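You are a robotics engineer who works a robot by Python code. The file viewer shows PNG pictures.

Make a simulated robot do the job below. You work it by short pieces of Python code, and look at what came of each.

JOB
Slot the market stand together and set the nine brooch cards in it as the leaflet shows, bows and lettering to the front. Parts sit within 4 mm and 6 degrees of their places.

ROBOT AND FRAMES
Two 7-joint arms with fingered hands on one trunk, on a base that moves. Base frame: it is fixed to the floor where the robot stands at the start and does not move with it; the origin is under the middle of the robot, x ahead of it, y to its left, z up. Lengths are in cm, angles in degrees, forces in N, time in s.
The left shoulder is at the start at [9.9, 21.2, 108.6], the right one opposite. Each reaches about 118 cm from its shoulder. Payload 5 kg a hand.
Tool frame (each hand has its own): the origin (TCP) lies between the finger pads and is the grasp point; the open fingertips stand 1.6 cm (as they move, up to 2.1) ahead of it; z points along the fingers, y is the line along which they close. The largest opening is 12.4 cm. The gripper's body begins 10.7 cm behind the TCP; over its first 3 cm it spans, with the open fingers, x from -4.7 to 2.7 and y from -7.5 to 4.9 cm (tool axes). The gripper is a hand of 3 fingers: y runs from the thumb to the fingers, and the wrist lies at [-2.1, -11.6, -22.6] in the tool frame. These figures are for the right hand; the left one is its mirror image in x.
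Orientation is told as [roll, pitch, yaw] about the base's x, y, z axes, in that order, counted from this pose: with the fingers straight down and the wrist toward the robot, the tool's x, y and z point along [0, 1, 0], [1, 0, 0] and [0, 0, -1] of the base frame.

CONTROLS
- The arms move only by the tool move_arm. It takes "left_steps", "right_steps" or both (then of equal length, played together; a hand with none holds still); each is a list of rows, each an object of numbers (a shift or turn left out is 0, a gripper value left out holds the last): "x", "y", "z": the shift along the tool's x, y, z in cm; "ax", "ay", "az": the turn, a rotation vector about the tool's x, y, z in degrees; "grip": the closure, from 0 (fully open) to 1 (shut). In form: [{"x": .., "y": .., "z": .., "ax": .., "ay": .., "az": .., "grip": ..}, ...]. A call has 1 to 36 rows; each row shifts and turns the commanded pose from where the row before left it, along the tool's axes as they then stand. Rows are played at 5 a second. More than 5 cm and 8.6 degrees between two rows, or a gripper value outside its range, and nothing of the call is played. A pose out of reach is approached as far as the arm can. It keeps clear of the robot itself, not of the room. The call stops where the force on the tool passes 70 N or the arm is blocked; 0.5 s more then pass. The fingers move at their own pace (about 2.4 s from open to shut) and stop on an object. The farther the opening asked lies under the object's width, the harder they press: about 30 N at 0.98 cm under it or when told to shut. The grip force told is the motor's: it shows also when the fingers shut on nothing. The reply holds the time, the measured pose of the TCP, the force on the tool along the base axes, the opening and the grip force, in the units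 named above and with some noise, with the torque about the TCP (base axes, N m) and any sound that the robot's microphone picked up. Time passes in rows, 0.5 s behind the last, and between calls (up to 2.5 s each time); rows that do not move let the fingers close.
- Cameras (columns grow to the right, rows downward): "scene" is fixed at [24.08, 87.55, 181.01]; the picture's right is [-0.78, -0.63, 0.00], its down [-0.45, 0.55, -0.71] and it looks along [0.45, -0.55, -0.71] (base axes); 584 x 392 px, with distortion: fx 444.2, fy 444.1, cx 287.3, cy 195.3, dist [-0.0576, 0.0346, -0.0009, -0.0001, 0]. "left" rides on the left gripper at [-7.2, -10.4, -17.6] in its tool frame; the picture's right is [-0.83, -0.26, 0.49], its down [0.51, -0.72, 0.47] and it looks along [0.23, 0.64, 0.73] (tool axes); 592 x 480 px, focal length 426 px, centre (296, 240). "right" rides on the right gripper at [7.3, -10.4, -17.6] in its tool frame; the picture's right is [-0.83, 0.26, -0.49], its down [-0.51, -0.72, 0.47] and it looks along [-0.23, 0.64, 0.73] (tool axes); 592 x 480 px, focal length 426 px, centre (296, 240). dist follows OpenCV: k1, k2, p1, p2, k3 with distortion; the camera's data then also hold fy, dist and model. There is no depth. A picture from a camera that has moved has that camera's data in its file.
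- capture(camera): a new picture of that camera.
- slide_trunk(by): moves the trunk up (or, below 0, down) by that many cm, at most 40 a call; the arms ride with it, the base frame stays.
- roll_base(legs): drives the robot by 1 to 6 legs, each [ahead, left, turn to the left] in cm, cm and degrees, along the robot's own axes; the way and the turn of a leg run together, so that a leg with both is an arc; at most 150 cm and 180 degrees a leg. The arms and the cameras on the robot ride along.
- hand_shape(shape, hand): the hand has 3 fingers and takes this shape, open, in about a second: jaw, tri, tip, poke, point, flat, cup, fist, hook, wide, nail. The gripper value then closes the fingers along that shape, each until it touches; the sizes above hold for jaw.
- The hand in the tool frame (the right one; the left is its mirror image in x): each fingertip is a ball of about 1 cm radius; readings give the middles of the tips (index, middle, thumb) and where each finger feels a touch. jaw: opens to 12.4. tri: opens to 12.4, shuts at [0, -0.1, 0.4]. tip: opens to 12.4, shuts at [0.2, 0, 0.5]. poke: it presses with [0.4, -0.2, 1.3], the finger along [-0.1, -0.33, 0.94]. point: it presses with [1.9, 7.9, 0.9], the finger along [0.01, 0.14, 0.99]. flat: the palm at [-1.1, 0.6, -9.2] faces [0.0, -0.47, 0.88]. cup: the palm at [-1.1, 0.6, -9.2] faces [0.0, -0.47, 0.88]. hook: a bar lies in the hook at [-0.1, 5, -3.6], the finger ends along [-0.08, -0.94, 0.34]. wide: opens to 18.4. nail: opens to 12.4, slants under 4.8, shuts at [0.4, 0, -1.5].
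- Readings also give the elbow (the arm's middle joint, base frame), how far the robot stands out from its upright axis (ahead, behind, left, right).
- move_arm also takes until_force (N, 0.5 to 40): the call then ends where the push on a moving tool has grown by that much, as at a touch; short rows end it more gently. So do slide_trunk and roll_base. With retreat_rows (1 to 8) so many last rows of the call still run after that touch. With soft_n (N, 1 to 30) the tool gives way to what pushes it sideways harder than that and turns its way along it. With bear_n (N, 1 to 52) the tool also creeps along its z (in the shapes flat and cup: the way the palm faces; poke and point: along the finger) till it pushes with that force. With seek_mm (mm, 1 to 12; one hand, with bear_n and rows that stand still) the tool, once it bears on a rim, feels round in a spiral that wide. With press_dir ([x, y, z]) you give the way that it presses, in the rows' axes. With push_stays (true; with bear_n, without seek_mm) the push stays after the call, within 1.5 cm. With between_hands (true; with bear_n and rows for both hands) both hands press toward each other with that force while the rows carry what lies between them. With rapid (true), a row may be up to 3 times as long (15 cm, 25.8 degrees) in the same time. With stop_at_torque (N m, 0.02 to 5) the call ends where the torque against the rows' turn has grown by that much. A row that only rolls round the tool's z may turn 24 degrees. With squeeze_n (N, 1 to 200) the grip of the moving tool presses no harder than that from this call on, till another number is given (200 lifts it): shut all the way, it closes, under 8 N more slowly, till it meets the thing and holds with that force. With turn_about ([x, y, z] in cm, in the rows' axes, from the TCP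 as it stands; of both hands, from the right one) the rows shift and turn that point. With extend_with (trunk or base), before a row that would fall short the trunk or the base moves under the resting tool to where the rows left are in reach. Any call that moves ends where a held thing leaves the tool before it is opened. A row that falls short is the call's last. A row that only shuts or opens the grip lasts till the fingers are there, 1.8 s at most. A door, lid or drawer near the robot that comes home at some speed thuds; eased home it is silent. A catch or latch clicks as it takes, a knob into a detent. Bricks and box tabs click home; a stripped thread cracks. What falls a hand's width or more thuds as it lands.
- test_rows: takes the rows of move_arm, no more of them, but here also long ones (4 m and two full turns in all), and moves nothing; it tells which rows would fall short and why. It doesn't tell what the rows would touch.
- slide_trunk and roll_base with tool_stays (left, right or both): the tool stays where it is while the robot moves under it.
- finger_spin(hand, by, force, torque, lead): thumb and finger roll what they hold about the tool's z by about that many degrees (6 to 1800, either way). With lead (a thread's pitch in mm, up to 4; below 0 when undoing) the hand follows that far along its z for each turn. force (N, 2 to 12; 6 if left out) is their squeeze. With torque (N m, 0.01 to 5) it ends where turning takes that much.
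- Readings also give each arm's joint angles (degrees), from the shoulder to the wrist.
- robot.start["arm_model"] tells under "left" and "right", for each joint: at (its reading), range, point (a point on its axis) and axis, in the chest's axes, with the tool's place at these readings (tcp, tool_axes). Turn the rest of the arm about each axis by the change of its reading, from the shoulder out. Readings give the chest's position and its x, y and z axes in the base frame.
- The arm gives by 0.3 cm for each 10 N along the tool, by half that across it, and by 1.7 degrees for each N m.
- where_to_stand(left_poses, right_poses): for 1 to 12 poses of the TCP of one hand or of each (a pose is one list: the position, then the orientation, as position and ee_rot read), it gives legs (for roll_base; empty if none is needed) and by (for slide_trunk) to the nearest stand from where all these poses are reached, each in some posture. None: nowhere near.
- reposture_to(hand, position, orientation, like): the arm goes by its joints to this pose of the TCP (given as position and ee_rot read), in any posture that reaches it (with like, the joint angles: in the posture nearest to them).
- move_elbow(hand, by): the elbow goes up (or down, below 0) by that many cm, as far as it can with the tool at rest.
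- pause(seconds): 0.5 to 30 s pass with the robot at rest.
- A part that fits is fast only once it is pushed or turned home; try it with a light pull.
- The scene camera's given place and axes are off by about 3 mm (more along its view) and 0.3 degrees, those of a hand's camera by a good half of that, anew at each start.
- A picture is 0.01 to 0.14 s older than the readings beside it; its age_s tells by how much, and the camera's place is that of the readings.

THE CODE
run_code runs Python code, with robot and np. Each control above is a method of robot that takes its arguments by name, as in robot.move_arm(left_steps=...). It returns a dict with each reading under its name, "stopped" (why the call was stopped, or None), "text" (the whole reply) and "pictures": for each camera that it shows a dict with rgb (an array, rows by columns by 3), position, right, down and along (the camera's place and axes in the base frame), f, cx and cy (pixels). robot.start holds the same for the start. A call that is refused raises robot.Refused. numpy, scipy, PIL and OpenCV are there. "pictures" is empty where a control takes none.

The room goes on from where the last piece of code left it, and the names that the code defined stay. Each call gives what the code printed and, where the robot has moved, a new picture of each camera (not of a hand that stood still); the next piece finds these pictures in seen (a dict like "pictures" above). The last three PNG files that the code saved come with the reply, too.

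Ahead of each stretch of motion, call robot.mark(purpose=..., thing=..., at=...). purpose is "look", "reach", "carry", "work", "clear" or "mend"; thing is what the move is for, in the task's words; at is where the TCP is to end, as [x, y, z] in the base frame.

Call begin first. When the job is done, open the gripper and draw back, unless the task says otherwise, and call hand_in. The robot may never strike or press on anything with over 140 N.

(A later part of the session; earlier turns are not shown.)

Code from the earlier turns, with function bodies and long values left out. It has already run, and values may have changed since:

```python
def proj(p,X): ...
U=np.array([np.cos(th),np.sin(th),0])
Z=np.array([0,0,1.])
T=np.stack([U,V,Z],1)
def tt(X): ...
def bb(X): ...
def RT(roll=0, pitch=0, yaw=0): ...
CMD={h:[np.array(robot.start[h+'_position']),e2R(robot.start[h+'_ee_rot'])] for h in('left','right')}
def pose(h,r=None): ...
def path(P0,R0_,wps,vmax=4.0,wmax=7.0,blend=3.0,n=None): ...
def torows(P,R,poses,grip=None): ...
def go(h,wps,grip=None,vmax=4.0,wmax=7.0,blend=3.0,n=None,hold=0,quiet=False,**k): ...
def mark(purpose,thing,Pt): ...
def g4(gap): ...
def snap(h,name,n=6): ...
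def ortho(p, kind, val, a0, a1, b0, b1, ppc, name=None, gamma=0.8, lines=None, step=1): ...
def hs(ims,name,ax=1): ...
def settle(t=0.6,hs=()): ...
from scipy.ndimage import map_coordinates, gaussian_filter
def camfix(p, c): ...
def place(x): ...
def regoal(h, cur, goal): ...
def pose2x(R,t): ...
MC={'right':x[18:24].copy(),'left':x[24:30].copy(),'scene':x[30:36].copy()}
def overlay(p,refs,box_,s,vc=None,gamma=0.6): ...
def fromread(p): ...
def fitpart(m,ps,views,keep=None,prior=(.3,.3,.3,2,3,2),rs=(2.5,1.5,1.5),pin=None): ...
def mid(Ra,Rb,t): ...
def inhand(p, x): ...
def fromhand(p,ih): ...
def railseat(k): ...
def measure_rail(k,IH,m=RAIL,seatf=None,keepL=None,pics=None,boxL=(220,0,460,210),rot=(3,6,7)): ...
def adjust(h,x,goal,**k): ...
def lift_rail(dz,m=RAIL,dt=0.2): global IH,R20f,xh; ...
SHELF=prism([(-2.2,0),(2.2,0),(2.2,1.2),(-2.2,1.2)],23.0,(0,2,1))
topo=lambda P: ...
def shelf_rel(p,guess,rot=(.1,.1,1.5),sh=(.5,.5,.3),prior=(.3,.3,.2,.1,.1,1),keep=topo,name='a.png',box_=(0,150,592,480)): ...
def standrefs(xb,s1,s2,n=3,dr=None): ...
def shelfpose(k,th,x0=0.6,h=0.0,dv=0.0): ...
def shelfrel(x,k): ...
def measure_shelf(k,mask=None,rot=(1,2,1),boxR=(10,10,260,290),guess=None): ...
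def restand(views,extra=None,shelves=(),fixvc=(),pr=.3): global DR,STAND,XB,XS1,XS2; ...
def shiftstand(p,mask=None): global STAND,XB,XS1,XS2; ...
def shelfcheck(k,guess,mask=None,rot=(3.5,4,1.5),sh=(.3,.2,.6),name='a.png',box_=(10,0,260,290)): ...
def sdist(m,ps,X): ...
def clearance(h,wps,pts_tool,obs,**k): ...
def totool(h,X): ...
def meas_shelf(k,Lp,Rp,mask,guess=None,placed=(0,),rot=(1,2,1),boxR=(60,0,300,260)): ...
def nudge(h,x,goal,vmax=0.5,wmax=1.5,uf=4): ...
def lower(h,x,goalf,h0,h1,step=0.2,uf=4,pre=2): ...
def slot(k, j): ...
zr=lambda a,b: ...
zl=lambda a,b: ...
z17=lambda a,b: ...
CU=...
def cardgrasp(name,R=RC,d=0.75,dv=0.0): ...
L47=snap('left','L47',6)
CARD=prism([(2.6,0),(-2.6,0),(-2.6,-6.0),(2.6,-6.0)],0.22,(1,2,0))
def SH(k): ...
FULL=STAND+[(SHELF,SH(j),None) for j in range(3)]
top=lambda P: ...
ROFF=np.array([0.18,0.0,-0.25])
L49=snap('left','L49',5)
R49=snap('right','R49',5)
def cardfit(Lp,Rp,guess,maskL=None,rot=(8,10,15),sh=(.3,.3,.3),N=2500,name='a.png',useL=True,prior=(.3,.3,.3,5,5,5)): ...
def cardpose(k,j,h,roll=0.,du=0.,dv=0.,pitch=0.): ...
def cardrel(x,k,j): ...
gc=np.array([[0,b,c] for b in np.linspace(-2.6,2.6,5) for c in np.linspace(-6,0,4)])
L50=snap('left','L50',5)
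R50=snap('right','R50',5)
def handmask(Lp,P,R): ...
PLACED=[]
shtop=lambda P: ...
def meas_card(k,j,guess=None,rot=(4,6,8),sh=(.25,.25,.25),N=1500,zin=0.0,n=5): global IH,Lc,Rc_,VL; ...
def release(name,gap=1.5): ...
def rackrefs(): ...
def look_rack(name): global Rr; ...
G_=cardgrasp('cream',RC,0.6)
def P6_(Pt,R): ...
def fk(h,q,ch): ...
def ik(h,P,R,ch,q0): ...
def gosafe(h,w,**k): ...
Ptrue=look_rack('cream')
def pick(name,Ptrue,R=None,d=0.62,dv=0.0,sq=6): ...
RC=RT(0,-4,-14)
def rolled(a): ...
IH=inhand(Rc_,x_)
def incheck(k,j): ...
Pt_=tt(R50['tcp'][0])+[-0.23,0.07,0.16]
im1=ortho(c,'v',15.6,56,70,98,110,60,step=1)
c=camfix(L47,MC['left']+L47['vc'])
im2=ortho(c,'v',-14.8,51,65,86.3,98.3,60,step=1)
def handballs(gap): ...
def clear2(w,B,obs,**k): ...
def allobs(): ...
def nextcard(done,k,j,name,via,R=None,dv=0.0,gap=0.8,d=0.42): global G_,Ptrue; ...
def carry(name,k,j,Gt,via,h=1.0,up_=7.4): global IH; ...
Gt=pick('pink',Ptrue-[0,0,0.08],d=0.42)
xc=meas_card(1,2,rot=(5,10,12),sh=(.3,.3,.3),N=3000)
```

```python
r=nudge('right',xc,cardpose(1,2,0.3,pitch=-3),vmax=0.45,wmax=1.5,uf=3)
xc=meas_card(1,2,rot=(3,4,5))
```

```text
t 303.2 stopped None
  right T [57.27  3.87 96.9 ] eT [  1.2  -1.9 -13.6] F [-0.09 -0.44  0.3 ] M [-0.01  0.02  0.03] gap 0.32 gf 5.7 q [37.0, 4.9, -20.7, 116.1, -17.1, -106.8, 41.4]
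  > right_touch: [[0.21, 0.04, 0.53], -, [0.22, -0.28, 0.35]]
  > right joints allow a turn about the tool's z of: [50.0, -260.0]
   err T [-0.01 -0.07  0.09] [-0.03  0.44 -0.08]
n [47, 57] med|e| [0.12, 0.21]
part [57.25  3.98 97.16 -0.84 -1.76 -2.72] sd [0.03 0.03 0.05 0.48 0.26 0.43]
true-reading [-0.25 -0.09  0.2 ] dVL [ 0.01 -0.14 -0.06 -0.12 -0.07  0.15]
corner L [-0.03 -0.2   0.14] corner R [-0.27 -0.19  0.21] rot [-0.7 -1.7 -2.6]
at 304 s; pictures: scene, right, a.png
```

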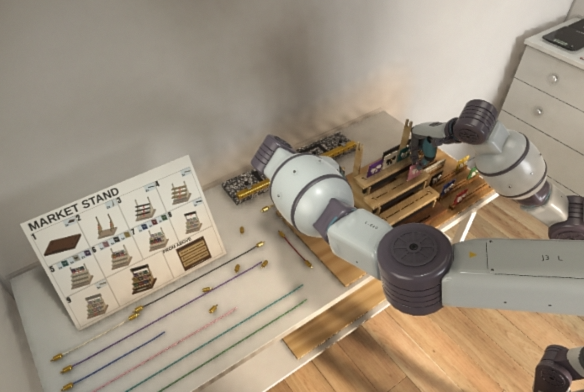

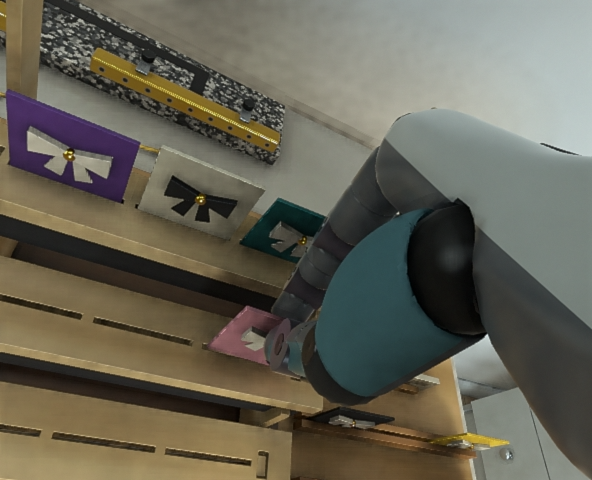

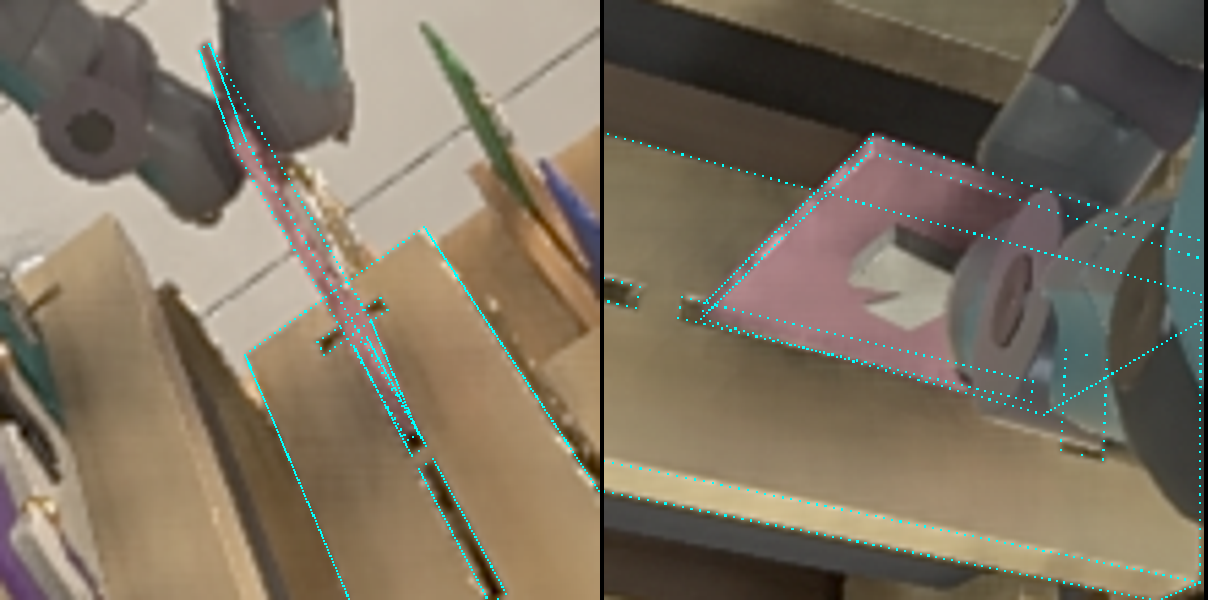

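```python
r=nudge('right',xc,cardpose(1,2,0.2,pitch=-2.5,roll=-0.3),vmax=0.2,wmax=1.5,uf=3); print(r['right_fingertips'])
xc=meas_card(1,2,rot=(3,4,5))
```

```text
t 304.8 stopped None
  right T [57.27  3.9  97.  ] eT [  1.8  -2.9 -11.1] F [ 0.42  0.74 -0.6 ] M [ 0.01 -0.03 -0.04] gap 0.32 gf 5.8 q [36.5, 5.6, -20.7, 116.7, -15.6, -104.8, 40.2]
  > right_touch: [[0.17, 0.13, 0.47], -, [0.15, -0.27, 0.36]]
  > right joints allow a turn about the tool's z of: [60.0, -260.0]
   err T [-0.09 -0.19  0.17] [-0.04  0.13 -0.17]
[[0.4, 0.81, 0.48], [-1.31, -0.17, -7.13], [-0.07, -1.1, 0.27]]
n [48, 55] med|e| [0.18, 0.41]
part [57.27  4.15 97.23 -1.21 -3.29 -0.97] sd [0.03 0.03 0.05 0.5  0.28 0.43]
true-reading [-0.14  0.03  0.08] dVL [ 0.02 -0.14 -0.08 -0.13 -0.09  0.15]
corner L [ 0.07 -0.06  0.2 ] corner R [-0.01 -0.06  0.3 ] rot [-1.1 -3.2 -0.9]
at 305 s; pictures: scene, a.png
```

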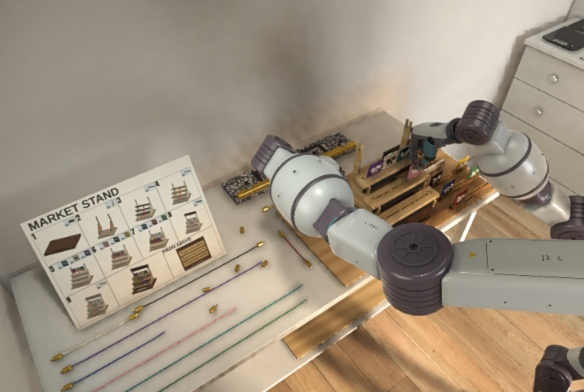

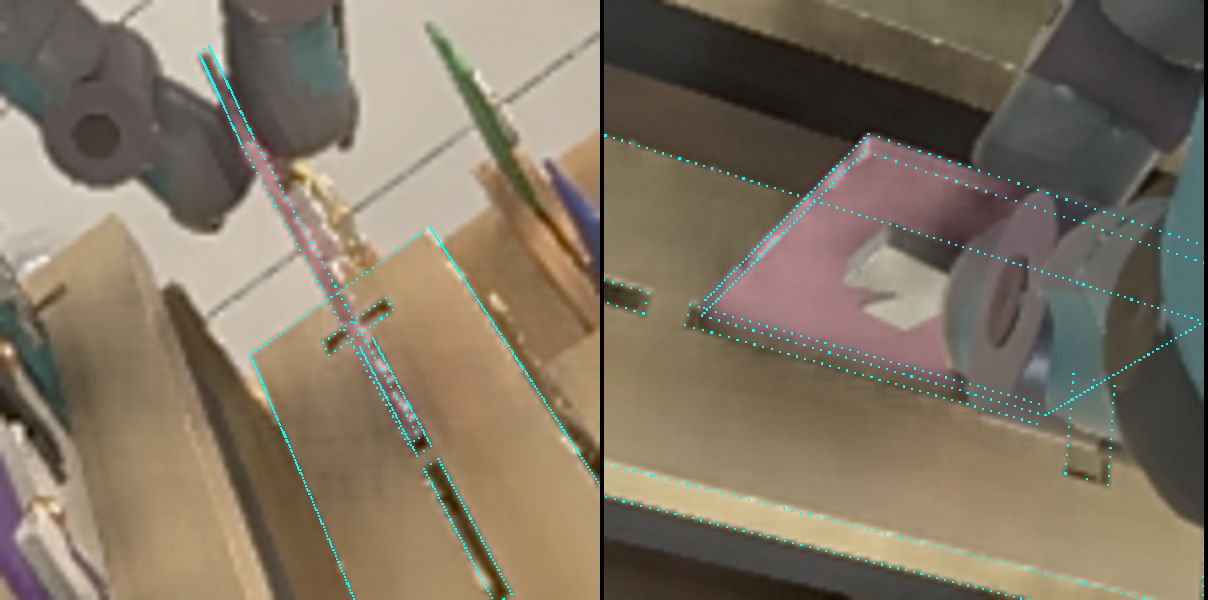

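```python
r=lower('right',xc,lambda h:cardpose(1,2,h,pitch=-3,roll=-0.8,du=0.01,dv=0.01),0.18,-1.1,step=0.15,uf=2.5,pre=1)
print(r['right_fingertips']); incheck(1,2)
```

```text
t 307.8 stopped None
  right T [57.38  3.96 95.57] eT [  2.   -2.5 -10.1] F [0.28 0.49 1.6 ] M [-0.01 -0.03  0.01] gap 0.32 gf 5.4 q [37.6, 11.5, -25.0, 116.3, -9.4, -104.3, 46.6]
  > right_touch: [[0.18, -0.03, 0.45], -, [0.28, -0.25, 0.37]]
  > right joints allow a turn about the tool's z of: [60.0, -260.0]
t 308.3 stopped None
  right T [57.37  3.95 95.56] eT [  2.   -2.5 -10.1] F [-0.19 -0.05  2.6 ] M [ 0.02 -0.05  0.01] gap 0.3 gf 5.6 q [37.6, 11.5, -25.0, 116.3, -9.4, -104.3, 46.5]
  > right_touch: [[0.18, 0.01, 0.54], -, [0.12, -0.29, 0.44]]
TCP - seated [ 0.1   0.02 -1.19]
[[0.4, 0.81, 0.48], [-1.31, -0.17, -7.13], [-0.07, -1.1, 0.27]]
at 308 s; pictures: scene, right, a.png
```

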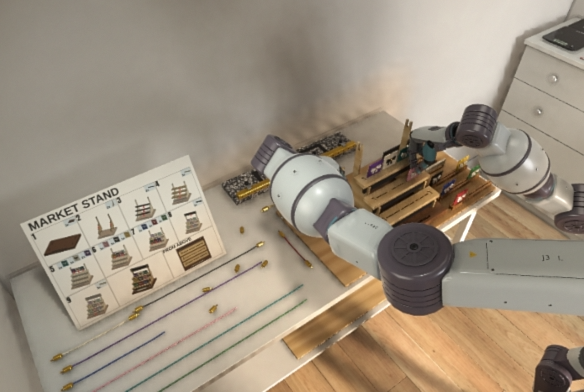

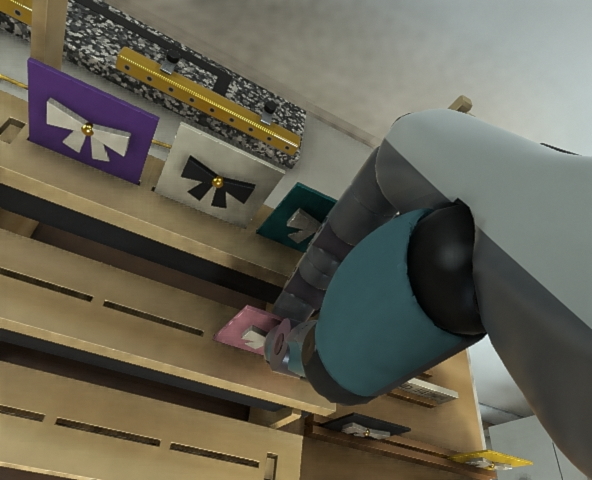

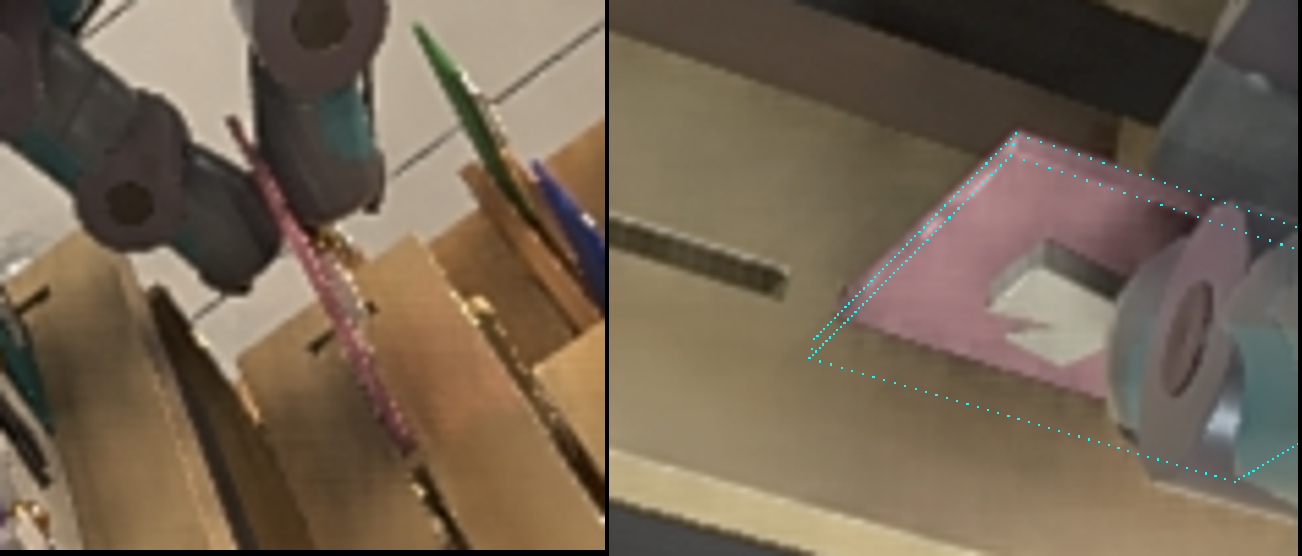

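```python
RC=RT(0,-2,-11)
nextcard('pink',1,2,'black',[[56.5,-3,99.5]],gap=0.9)
```

```text
[0.5 1.3 1.7 2.3 3.4 3.2 3.8 2.1 1.2] [-0.2  0.3  1.8  2.4  3.6]
open 1.1 [ 0.   0.  -0.5]
t 312.0 stopped None
  right T [57.17 -8.21 89.22] eT [  0.1  -1.6 -11.1] F [-0.3 -0.4  0.3] M [-0.02  0.   -0.03] gap 1.58 gf 0.0 q [27.5, 20.5, -16.5, 119.0, -3.8, -96.6, 44.4]
  > right joints allow a turn about the tool's z of: [90.0, -250.0]
   err T [-0.1  -0.16 -0.18] [ 0.17  0.37 -0.1 ]
t 312.5 stopped None
  right T [57.14 -8.22 89.23] eT [  0.   -1.7 -11.3] F [ 0.63 -0.03  0.1 ] M [-0.    0.01  0.  ] gap 1.58 gf 0.1 q [27.5, 20.5, -16.5, 119.0, -3.8, -96.6, 44.4]
n [47, 91, 0, 52, 121, 26, 71] med|e| [0.29, 0.25, None, 0.19, 0.16, 0.41, 0.31]
score 0.67 vc [-0.    0.03 -0.08 -0.32  0.04 -0.2 ] true [57.05 -8.25 89.55] [ -0.04  -1.44 -11.25] true-reading [-0.09 -0.04  0.32]
at 313 s; pictures: scene, right, a.png
```

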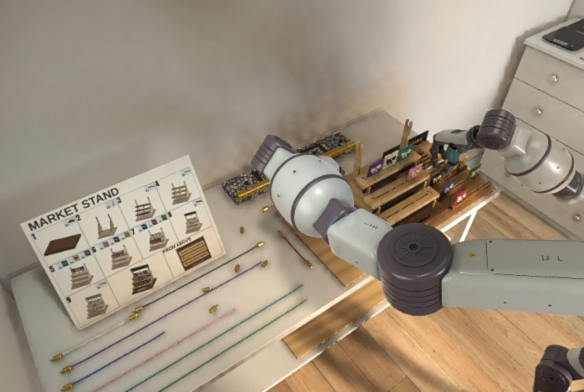

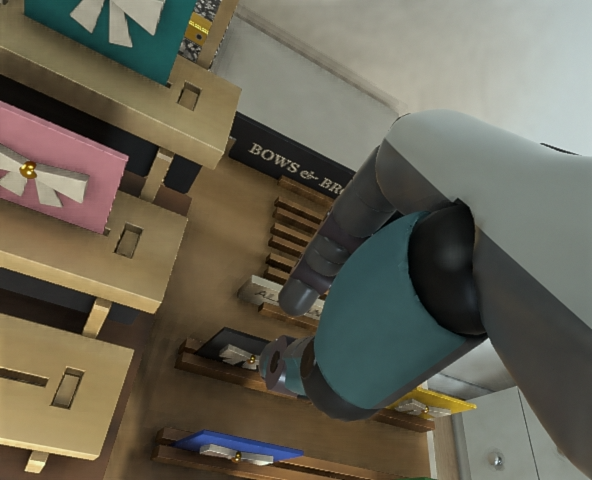

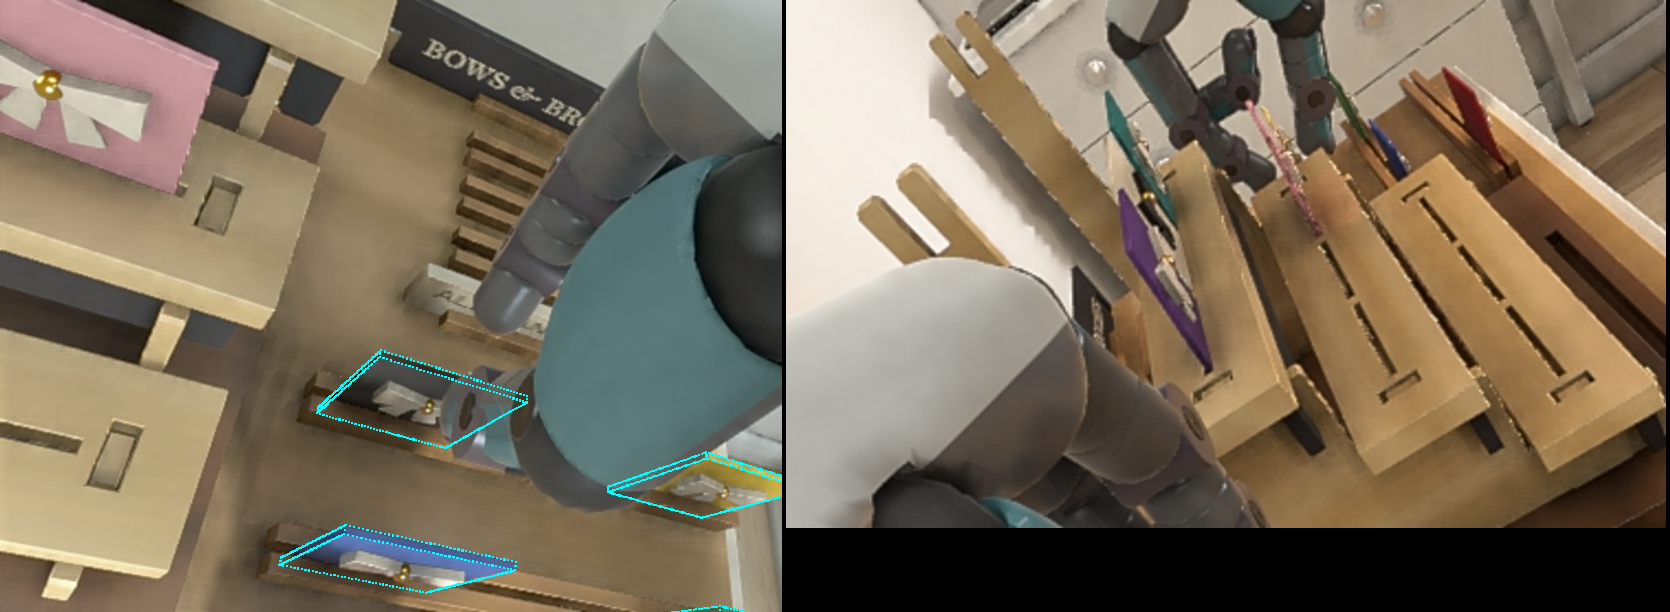

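```python
Gt=pick('black',Ptrue,d=0.45)
carry('black',1,1,Gt,[[55.2,-4.5,98.8],[54.8,10.0,99.2]],up_=6.0)
xc=meas_card(1,1,rot=(5,10,12),sh=(.3,.3,.3),N=3000)
```

```text
err T [-0.07 -0.25 -0.05] [ 0.06  0.29 -0.3 ]
t 316.0 stopped None
  right T [57.28 -8.12 86.82] eT [  0.1  -1.7 -11.1] F [ 1.3  -0.57  0.5 ] M [-0.04 -0.02 -0.02] gap 0.0 gf 6.2 q [26.1, 20.1, -17.0, 117.2, -4.9, -93.6, 45.2]
  > right_touch: [[0.25, -0.16, 0.48], -, [0.21, -0.36, 0.41]]
[[0.4, 0.53, 0.55], [-1.27, -0.48, -6.9], [-0.03, -1.19, 0.42]]
[2.  2.9 3.2 2.  1.  1.4 2.1 2.2 2.3 1.9 0.6 0.6]
t 318.9 stopped None
  right T [57.73  9.87 97.78] eT [  0.1  -1.7 -11.2] F [-1.02 -0.8  -0.1 ] M [-0.04 -0.01  0.  ] gap 0.0 gf 5.9 q [44.0, 6.5, -29.7, 110.8, -12.7, -109.3, 48.3]
  > right_touch: [[0.2, -0.34, 0.5], -, [0.21, -0.4, 0.39]]
  > right joints allow a turn about the tool's z of: [50.0, -260.0]
   err T [-0.   -0.06  0.03] [ 0.27  0.35 -0.08]
t 319.5 stopped None
  right T [57.73  9.84 97.75] eT [  0.1  -1.7 -11.2] F [-0.52  0.37  0.  ] M [0.05 0.02 0.01] gap 0.0 gf 6.2 q [43.9, 6.6, -29.7, 110.9, -12.7, -109.3, 48.4]
  > right_touch: [[0.26, -0.22, 0.57], -, [0.14, -0.41, 0.42]]
[[0.4, 0.53, 0.55], [-1.31, -0.29, -7.1], [-0.03, -1.19, 0.42]]
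n [52, 46] med|e| [0.07, 0.08]
part [57.42  9.81 97.7   0.07  0.22  2.11] sd [0.03 0.03 0.05 0.45 0.23 0.54]
true-reading [-0.38 -0.03  0.21] dVL [ 0.02 -0.12 -0.08 -0.09 -0.1   0.16]
corner L [-0.31 -0.21  0.73] corner R [-0.1  -0.21  0.71] rot [0.2 0.3 2.2]
at 320 s; pictures: scene, right, a.png
```

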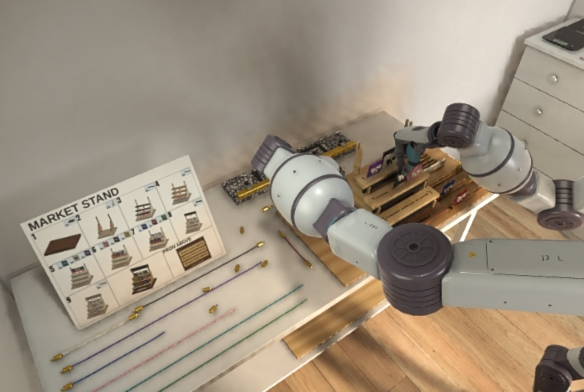

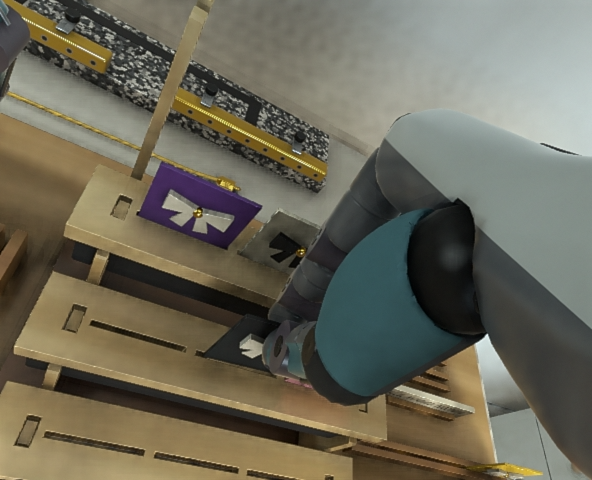

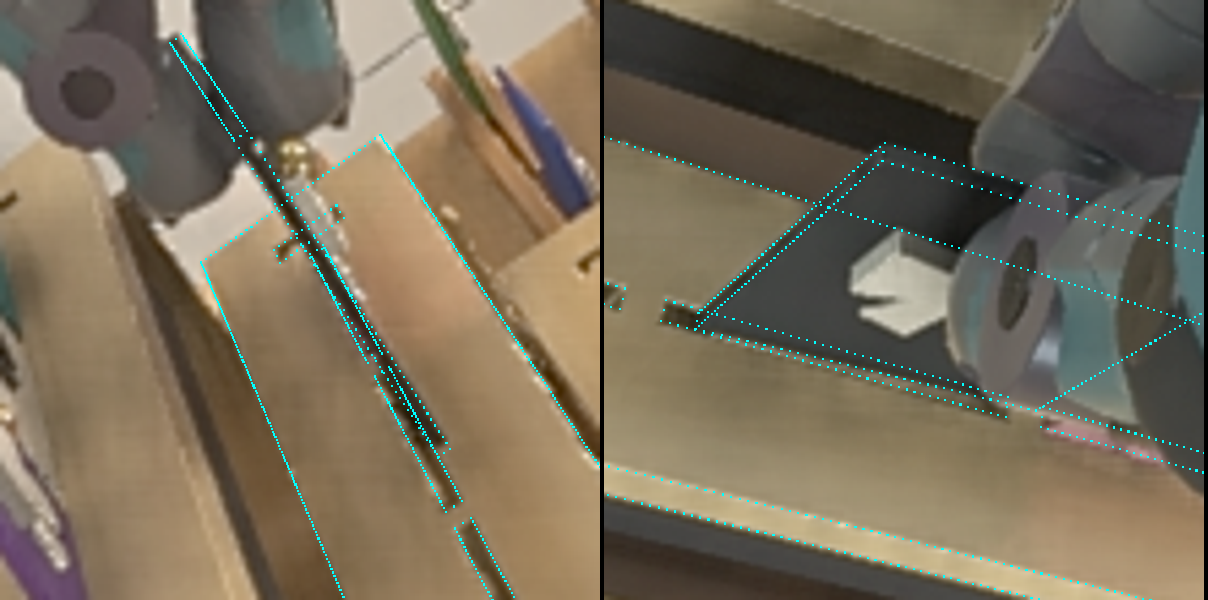

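```python
r=nudge('right',xc,cardpose(1,1,0.27,pitch=-1.5),vmax=0.3,wmax=1.5,uf=3); print(r['right_fingertips'])
xc=meas_card(1,1,rot=(3,4,5))
```

```text
t 320.6 stopped None
  right T [57.67 10.04 97.36] eT [  0.1  -3.8 -13.3] F [-0.48 -0.13  0.  ] M [-0.   -0.02 -0.02] gap 0.0 gf 5.9 q [43.5, 6.4, -30.9, 110.7, -15.6, -108.8, 50.4]
  > right_touch: [[0.31, -0.27, 0.51], -, [0.28, -0.41, 0.41]]
  > right joints allow a turn about the tool's z of: [50.0, -260.0]
   err T [-0.08 -0.1   0.05] [-0.02  0.09  0.05]
[[0.4, 0.53, 0.55], [-1.31, -0.29, -7.1], [-0.03, -1.19, 0.42]]
n [52, 47] med|e| [0.11, 0.16]
part [57.46  9.99 97.37 -0.28 -1.34  0.51] sd [0.03 0.03 0.05 0.43 0.23 0.51]
true-reading [-0.29 -0.08  0.25] dVL [-0.   -0.14 -0.04 -0.14 -0.03  0.14]
corner L [-0.03 -0.07  0.38] corner R [ 0.03 -0.07  0.4 ] rot [-0.2 -1.3  0.6]
at 321 s; pictures: scene, right, a.png
```

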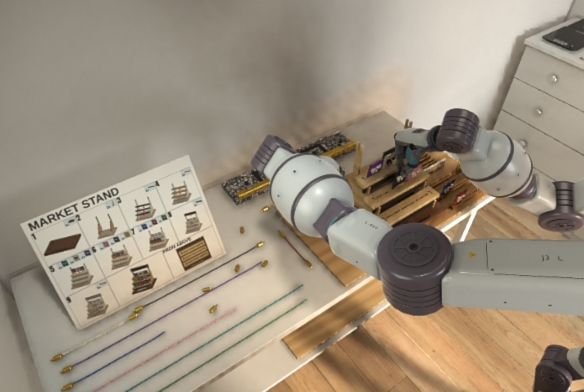

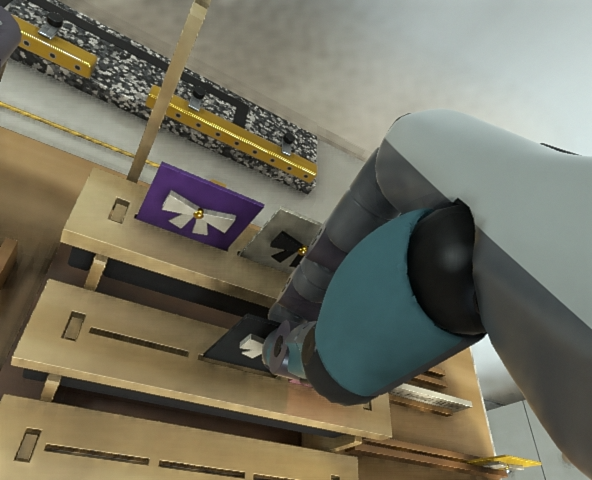

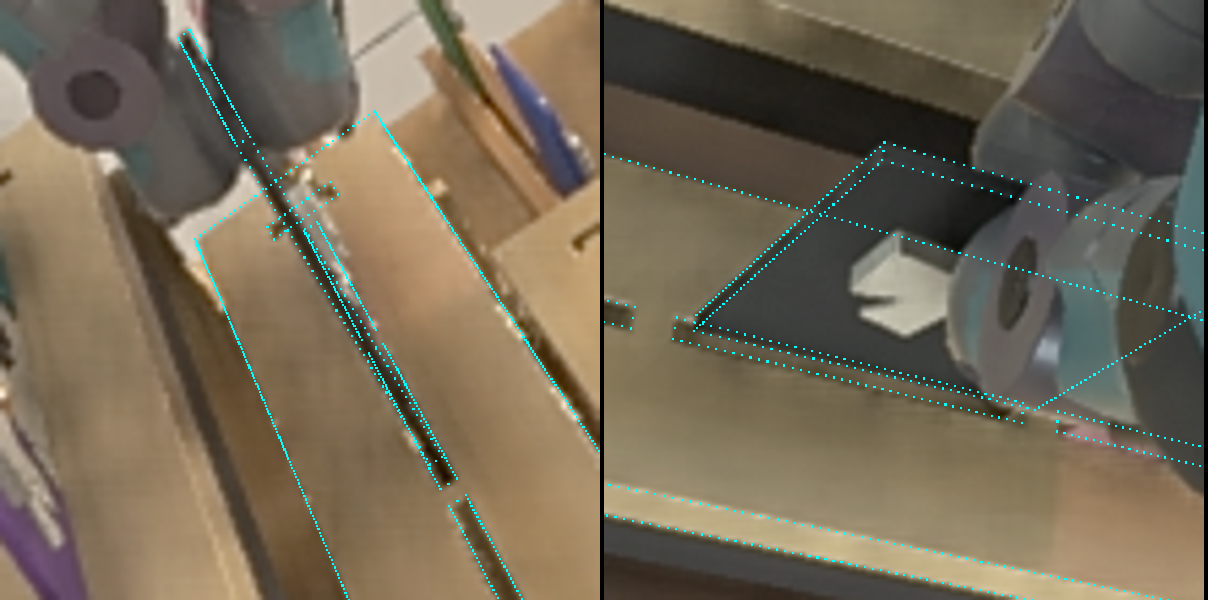

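```python
r=lower('right',xc,lambda h:cardpose(1,1,h,pitch=-1.4,dv=0.01),0.28,-1.05,step=0.15,uf=2.5,pre=1)
print(r['right_fingertips']); incheck(1,1)
```

```text
t 323.4 stopped None
  right T [57.74 10.11 95.92] eT [  0.3  -3.8 -14.1] F [-0.1  -0.03 -0.3 ] M [-0.04 -0.01  0.  ] gap 0.0 gf 5.9 q [42.4, 6.3, -31.1, 109.8, -16.4, -107.4, 51.5]
  > right_touch: [[0.28, -0.19, 0.52], -, [0.18, -0.4, 0.39]]
  > right joints allow a turn about the tool's z of: [50.0, -260.0]
t 323.9 stopped None
  right T [57.74 10.1  95.92] eT [  0.3  -3.8 -14.1] F [ 0.35 -0.52  0.8 ] M [-0.01  0.04  0.02] gap 0.0 gf 5.6 q [42.4, 6.3, -31.1, 109.8, -16.4, -107.4, 51.5]
  > right_touch: [[0.27, -0.27, 0.47], -, [0.24, -0.37, 0.5]]
TCP - seated [ 0.09 -0.01 -1.05]
[[0.4, 0.53, 0.55], [-1.31, -0.29, -7.1], [-0.03, -1.19, 0.42]]
at 324 s; pictures: scene, right, a.png
```

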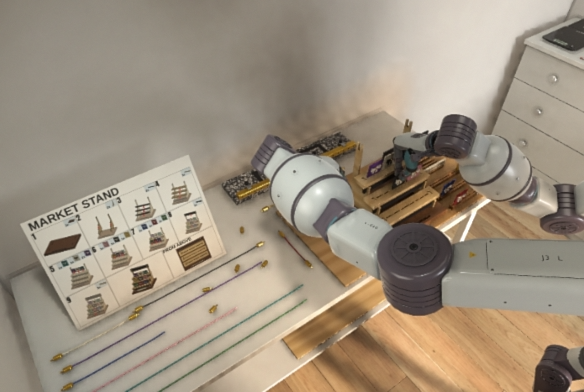

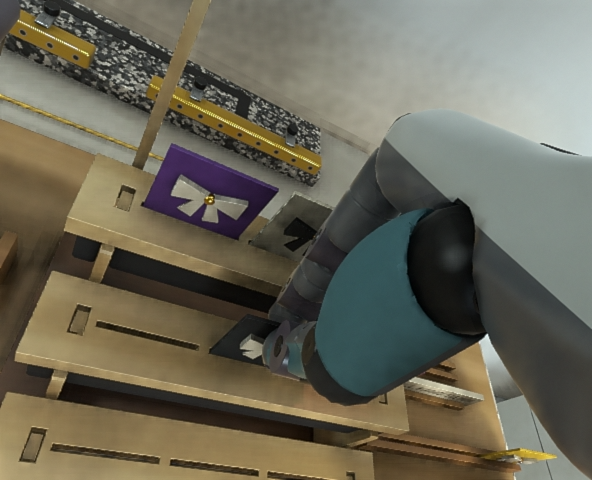

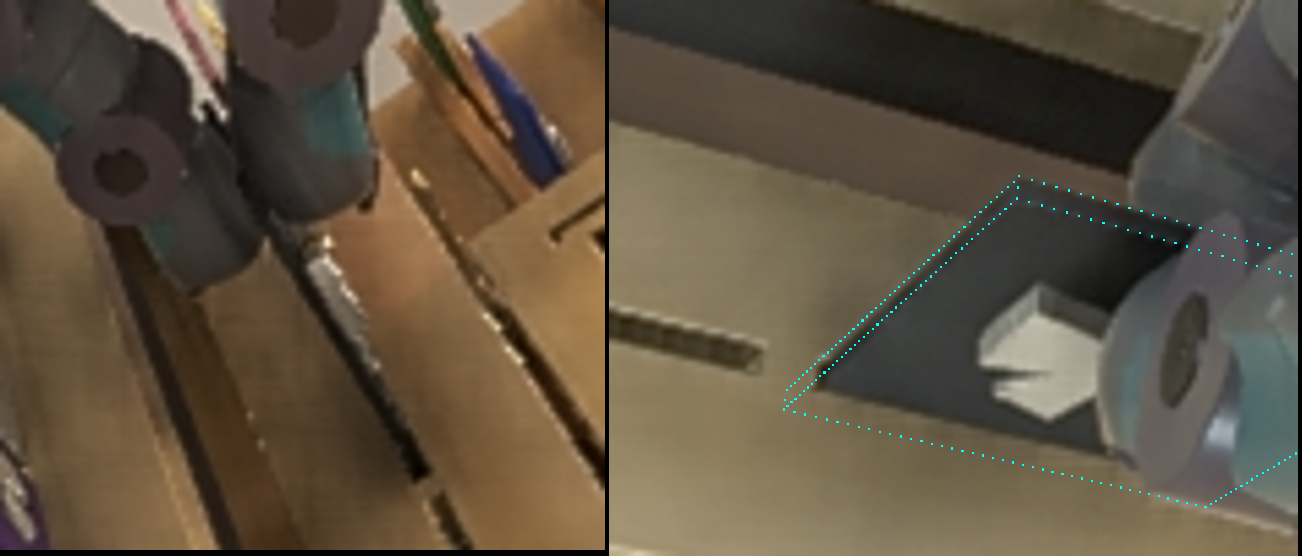

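```python
RC=RT(0,-3,-12.5)
nextcard('black',1,1,'yellow',[[56.3,0,100],[56.8,-15,96]],gap=1.1,d=0.5)
```

```text
[0.5 1.1 1.6 2.2 2.6 3.3 4.4 6.5 8.6 6.4 3.9 2.1 1.2] [0.2 0.8 2.3 3.1 5.1]
open 1.22 [-0.25  0.14 -0.2 ]
t 328.7 stopped None
  right T [ 57.19 -21.18  89.34] eT [  0.2  -2.9 -12.5] F [0.54 0.67 0.9 ] M [-0.02 -0.01 -0.01] gap 1.62 gf 0.1 q [18.6, 27.9, -3.3, 122.4, 4.5, -90.3, 40.3]
  > right joints allow a turn about the tool's z of: [110.0, -250.0]
   err T [-0.06 -0.21  0.02] [0.22 0.05 0.01]
t 329.2 stopped None
  right T [ 57.18 -21.2   89.34] eT [  0.2  -2.9 -12.5] F [-0.11  0.39  0.  ] M [ 0.02 -0.04  0.01] gap 1.62 gf 0.0 q [18.6, 27.9, -3.3, 122.4, 4.4, -90.3, 40.3]
n [90, 49, 289, 114, 0] med|e| [0.36, 0.57, 0.21, 0.43, None]
score 0.81 vc [ 0.03 -0.09 -0.18 -0.35  0.05 -0.22] true [ 56.95 -21.13  89.51] [  0.12  -2.61 -12.61] true-reading [-0.22  0.06  0.17]
at 329 s; pictures: scene, right, a.png
```

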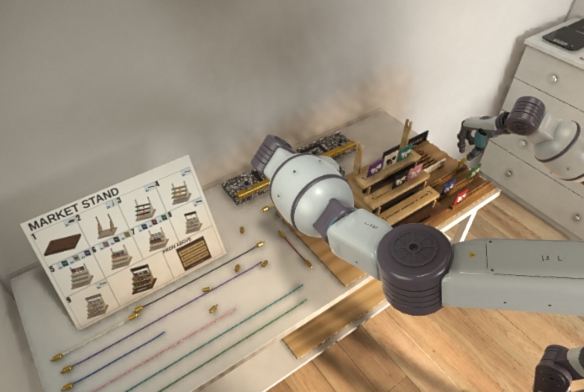

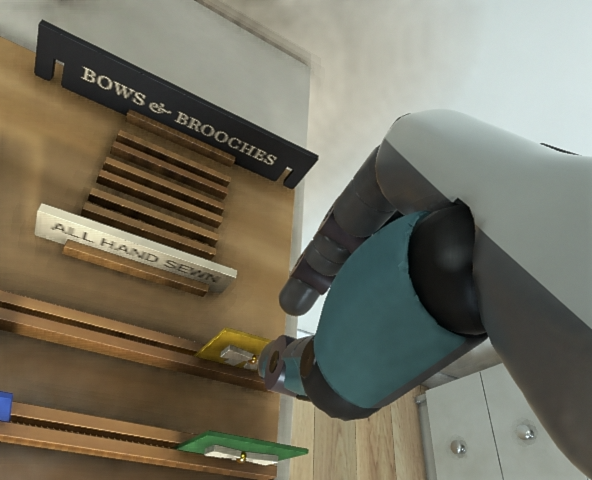

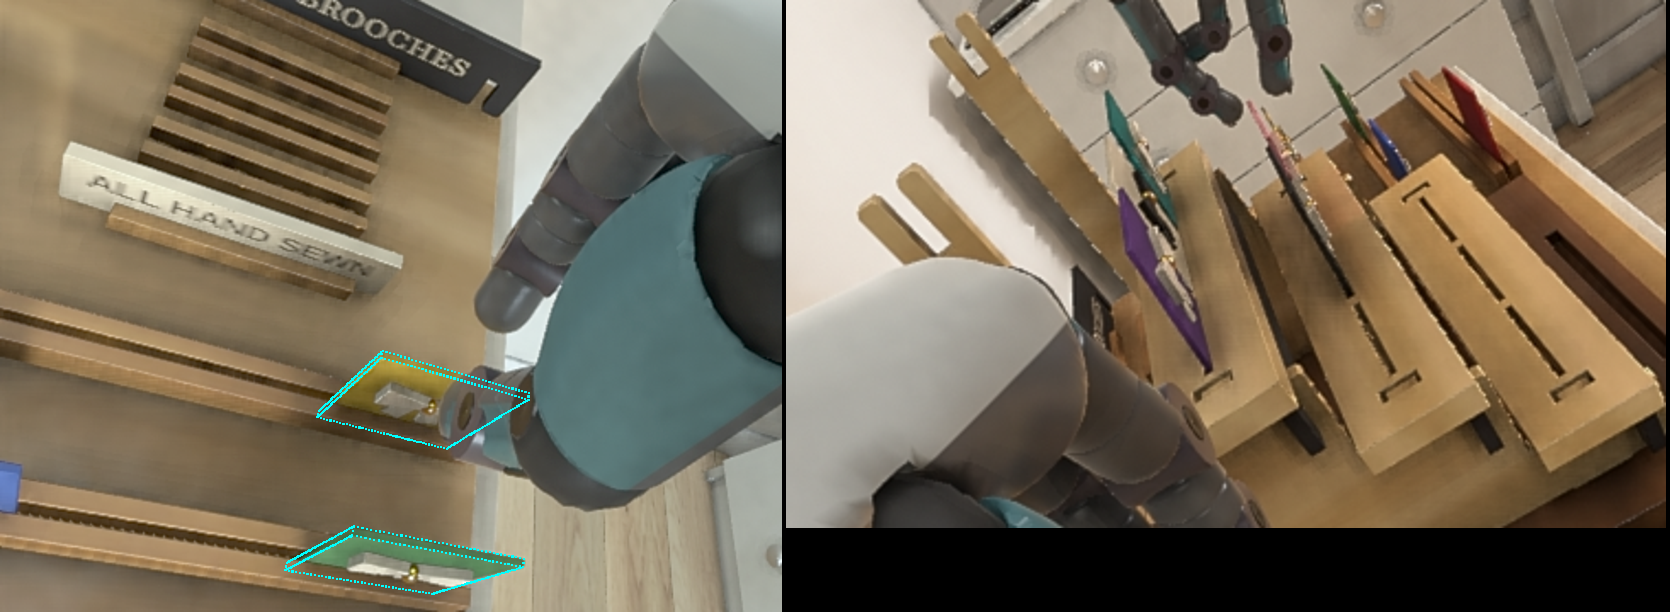

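```python
Gt=pick('yellow',Ptrue,d=0.62)
carry('yellow',1,0,Gt,[[55.5,-6,98.6],[55.0,3,99.2],[54.9,16.0,99.2]],up_=3.5)
xc=meas_card(1,0,rot=(5,10,12),sh=(.3,.3,.3),N=3000)
```

```text
err T [-0.02 -0.07 -0.09] [0.22 0.05 0.01]
t 332.9 stopped None
  right T [ 57.33 -20.89  86.62] eT [  0.2  -2.8 -12.5] F [-1.36  0.76  0.7 ] M [ 0.    0.07 -0.01] gap 0.0 gf 6.1 q [17.3, 27.2, -4.0, 120.2, 3.1, -87.1, 40.7]
  > right_touch: [[0.19, 0.1, 0.48], -, [0.23, -0.53, 1.0]]
[[0.29, 0.68, 0.53], [-1.18, -0.41, -7.03], [-0.04, -1.02, 0.29]]
[1.9 2.7 3.8 4.3 4.4 4.5 3.6 2.  2.  2.2 2.3 2.5 2.5 2.5 1.8 0.6 0.6]
t 336.8 stopped None
  right T [57.56 15.86 97.56] eT [  0.1  -2.9 -12.5] F [0.33 0.3  0.1 ] M [0.   0.   0.02] gap 0.0 gf 6.2 q [46.1, 1.2, -33.1, 105.1, -17.7, -108.7, 51.3]
  > right_touch: [[0.26, 0.06, 0.56], -, [0.17, -0.14, 0.55]]
  > right joints allow a turn about the tool's z of: [40.0, -260.0]
   err T [-0.17 -0.02 -0.01] [0.23 0.15 0.12]
t 337.4 stopped None
  right T [57.57 15.85 97.55] eT [  0.2  -2.9 -12.5] F [ 0.   0.  -0.2] M [-0.02 -0.01  0.01] gap 0.0 gf 6.2 q [46.0, 1.3, -33.2, 105.2, -17.7, -108.7, 51.4]
  > right_touch: [[0.22, 0.12, 0.54], -, [0.18, -0.19, 0.53]]
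[[0.29, 0.68, 0.53], [-1.32, -0.24, -7.18], [-0.03, -1.04, 0.26]]
n [46, 42] med|e| [0.09, 0.61]
part [57.25 15.92 98.37 -1.47 -5.14 -0.59] sd [0.04 0.03 0.06 0.46 0.25 0.67]
true-reading [-0.3  -0.06  0.29] dVL [ 0.   -0.08 -0.02 -0.06 -0.04  0.13]
corner L [ 0.2  -0.22  1.37] corner R [ 0.15 -0.22  1.49] rot [-1.4 -5.1 -0.5]
at 337 s; pictures: scene, right, a.png
```

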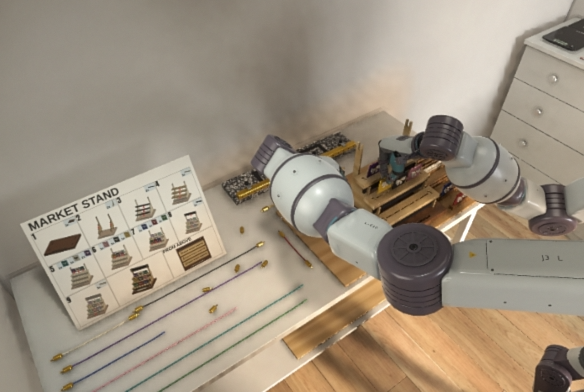

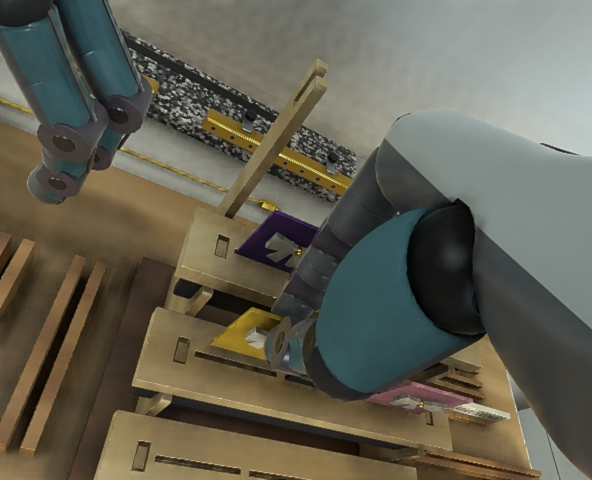

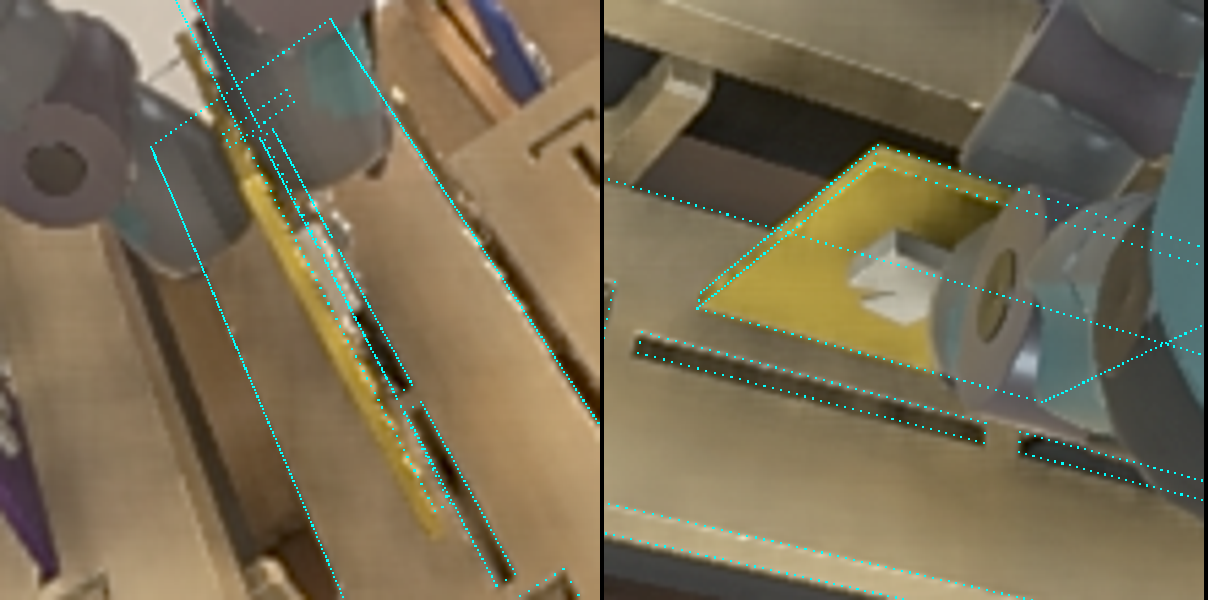

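```python
COL={'yellow':(200,160,50),'blue':(55,70,150),'red':(170,32,35),'green':(70,110,45)}
def colourfit(x,name,k,j,Lp=None,Rp=None):
    global IH
    Lp=Lp or Lc; Rp=Rp or Rc_
    ref=np.array(COL[name],float); ref/=ref.sum(); im=Lp['rgbf']; chm=im/(im.sum(-1,keepdims=True)+1); lik=np.exp(-((chm-ref)**2).sum(-1)/(2*0.055**2))
    cL_=camfix(Lp,MC['left']+Lp['vc']); cR_=camfix(Rp,MC['right']+Rp['vc']); R,t=place(x); ctr=t+R@np.array([0,1,-3.]); ray_=ctr-tt(cR_['position']); ray_/=np.linalg.norm(ray_)
    Q=np.array([[a,2.6,z_] for a in(-.06,0,.06) for z_ in np.linspace(-5.9,-0.1,30)]); Qn=np.array([[0,2.6,z_] for z_ in(-6.15,-6.3,-6.45)])
    def sc(d):
        px=proj(cL_,(Q@R.T+t+d*ray_)@T.T); pn=proj(cL_,(Qn@R.T+t+d*ray_)@T.T); f=lambda q:map_coordinates(lik,[q[:,1],q[:,0]],order=1).mean()
        return f(px)-0.4*f(pn)
    ds=np.arange(-0.9,0.91,0.03); s=[sc(d) for d in ds]; d=ds[np.argmax(s)]; print('depth shift',round(d,2),round(max(s),2))
    vs=[dict(p=Rp,sil=True),dict(p=Lp,sil=True,keep=lambda P:(P[:,2]<-4.6)|((P[:,1]>2.5)&(P[:,0]>0)))]
    x2,tms=fitpart(CARD,(R,t+d*ray_),vs,prior=(.1,.1,.1,2,2,2),rs=(1.3,1.0)); cardrel(x2,k,j); IH=inhand(Rp,x2)
    R,t=place(x2); cs=np.array([t+R@np.array([0,a,b]) for a in(-2.6,2.6) for b in(0,-6)]); ims=[]
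    for p in (Lp,Rp):
        c=camfix(p,MC[p['hand']]+p['vc']); px=proj(c,cs@T.T); m_=px.mean(0)+([0,8] if p is Lp else [-15,5]); hw=60 if p is Lp else 70
        x0=int(np.clip(m_[0]-hw,0,592-2*hw)); y0=int(np.clip(m_[1]-hw,0,480-2*hw))
        ims.append(overlay(p,[(CARD,(R,t),None),(SHELF,SH(k),None)],(x0,y0,x0+2*hw,y0+2*hw),600/(2*hw),p['vc'],0.7))
    hs(ims,'a.png'); return x2
xc=colourfit(xc,'yellow',1,0)
```

```text
depth shift 0.78 0.82
n [47, 30] med|e| [0.1, 0.08]
part [57.59 15.68 97.75 -1.02 -4.53 -0.8 ] sd [0.04 0.02 0.05 0.44 0.22 0.58]
corner L [ 0.48 -0.41  0.76] corner R [ 0.42 -0.41  0.84] rot [-0.9 -4.5 -0.7]
at 337 s; pictures: a.png
```

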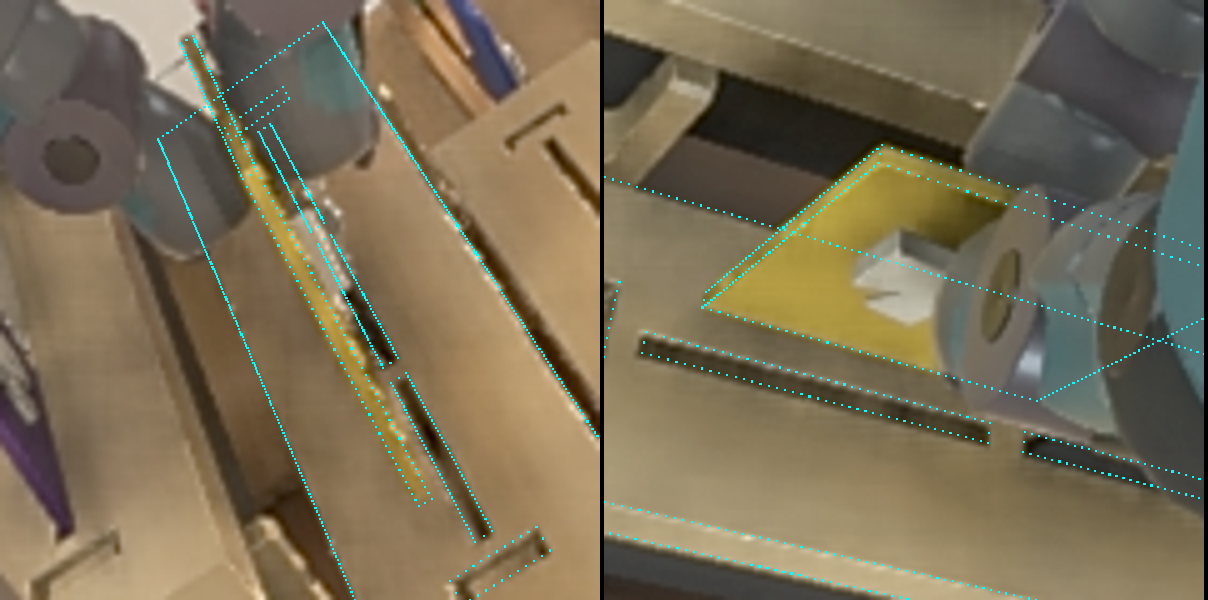

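```python
r=nudge('right',xc,cardpose(1,0,0.3,pitch=-3,roll=-0.4),vmax=0.3,wmax=1.5,uf=3); print(r['right_fingertips'])
xc=meas_card(1,0,rot=(3,3,4),sh=(.12,.12,.12)); xc=colourfit(xc,'yellow',1,0)
```

```text
t 338.8 stopped None
  right T [57.57 16.11 97.02] eT [  0.3  -1.3 -12. ] F [0.4  0.42 0.2 ] M [-0.01 -0.01  0.03] gap 0.0 gf 5.9 q [46.0, 0.8, -32.5, 104.5, -16.6, -108.6, 51.0]
  > right_touch: [[0.24, 0.13, 0.55], -, [0.12, -0.24, 0.48]]
  > right joints allow a turn about the tool's z of: [40.0, -260.0]
   err T [ 0.13 -0.12 -0.06] [ 0.27  0.22 -0.07]
[[0.4, 0.87, 0.58], [-1.32, -0.24, -7.18], [0.12, -1.08, 0.34]]
n [44, 52] med|e| [0.14, 0.22]
part [57.51 16.01 97.29 -0.58 -2.8  -1.65] sd [0.02 0.02 0.04 0.45 0.22 0.35]
true-reading [-0.34 -0.04  0.29] dVL [ 0.02 -0.09 -0.02 -0.07 -0.04  0.11]
corner L [ 0.26 -0.04  0.31] corner R [ 0.12 -0.04  0.35] rot [-0.5 -2.7 -1.5]
depth shift -0.06 0.84
n [42, 50] med|e| [0.12, 0.2]
part [57.51 16.01 97.3  -0.64 -2.83 -1.64] sd [0.02 0.02 0.04 0.43 0.21 0.34]
corner L [ 0.26 -0.04  0.32] corner R [ 0.12 -0.04  0.36] rot [-0.5 -2.8 -1.5]
at 339 s; pictures: scene, right, a.png
```

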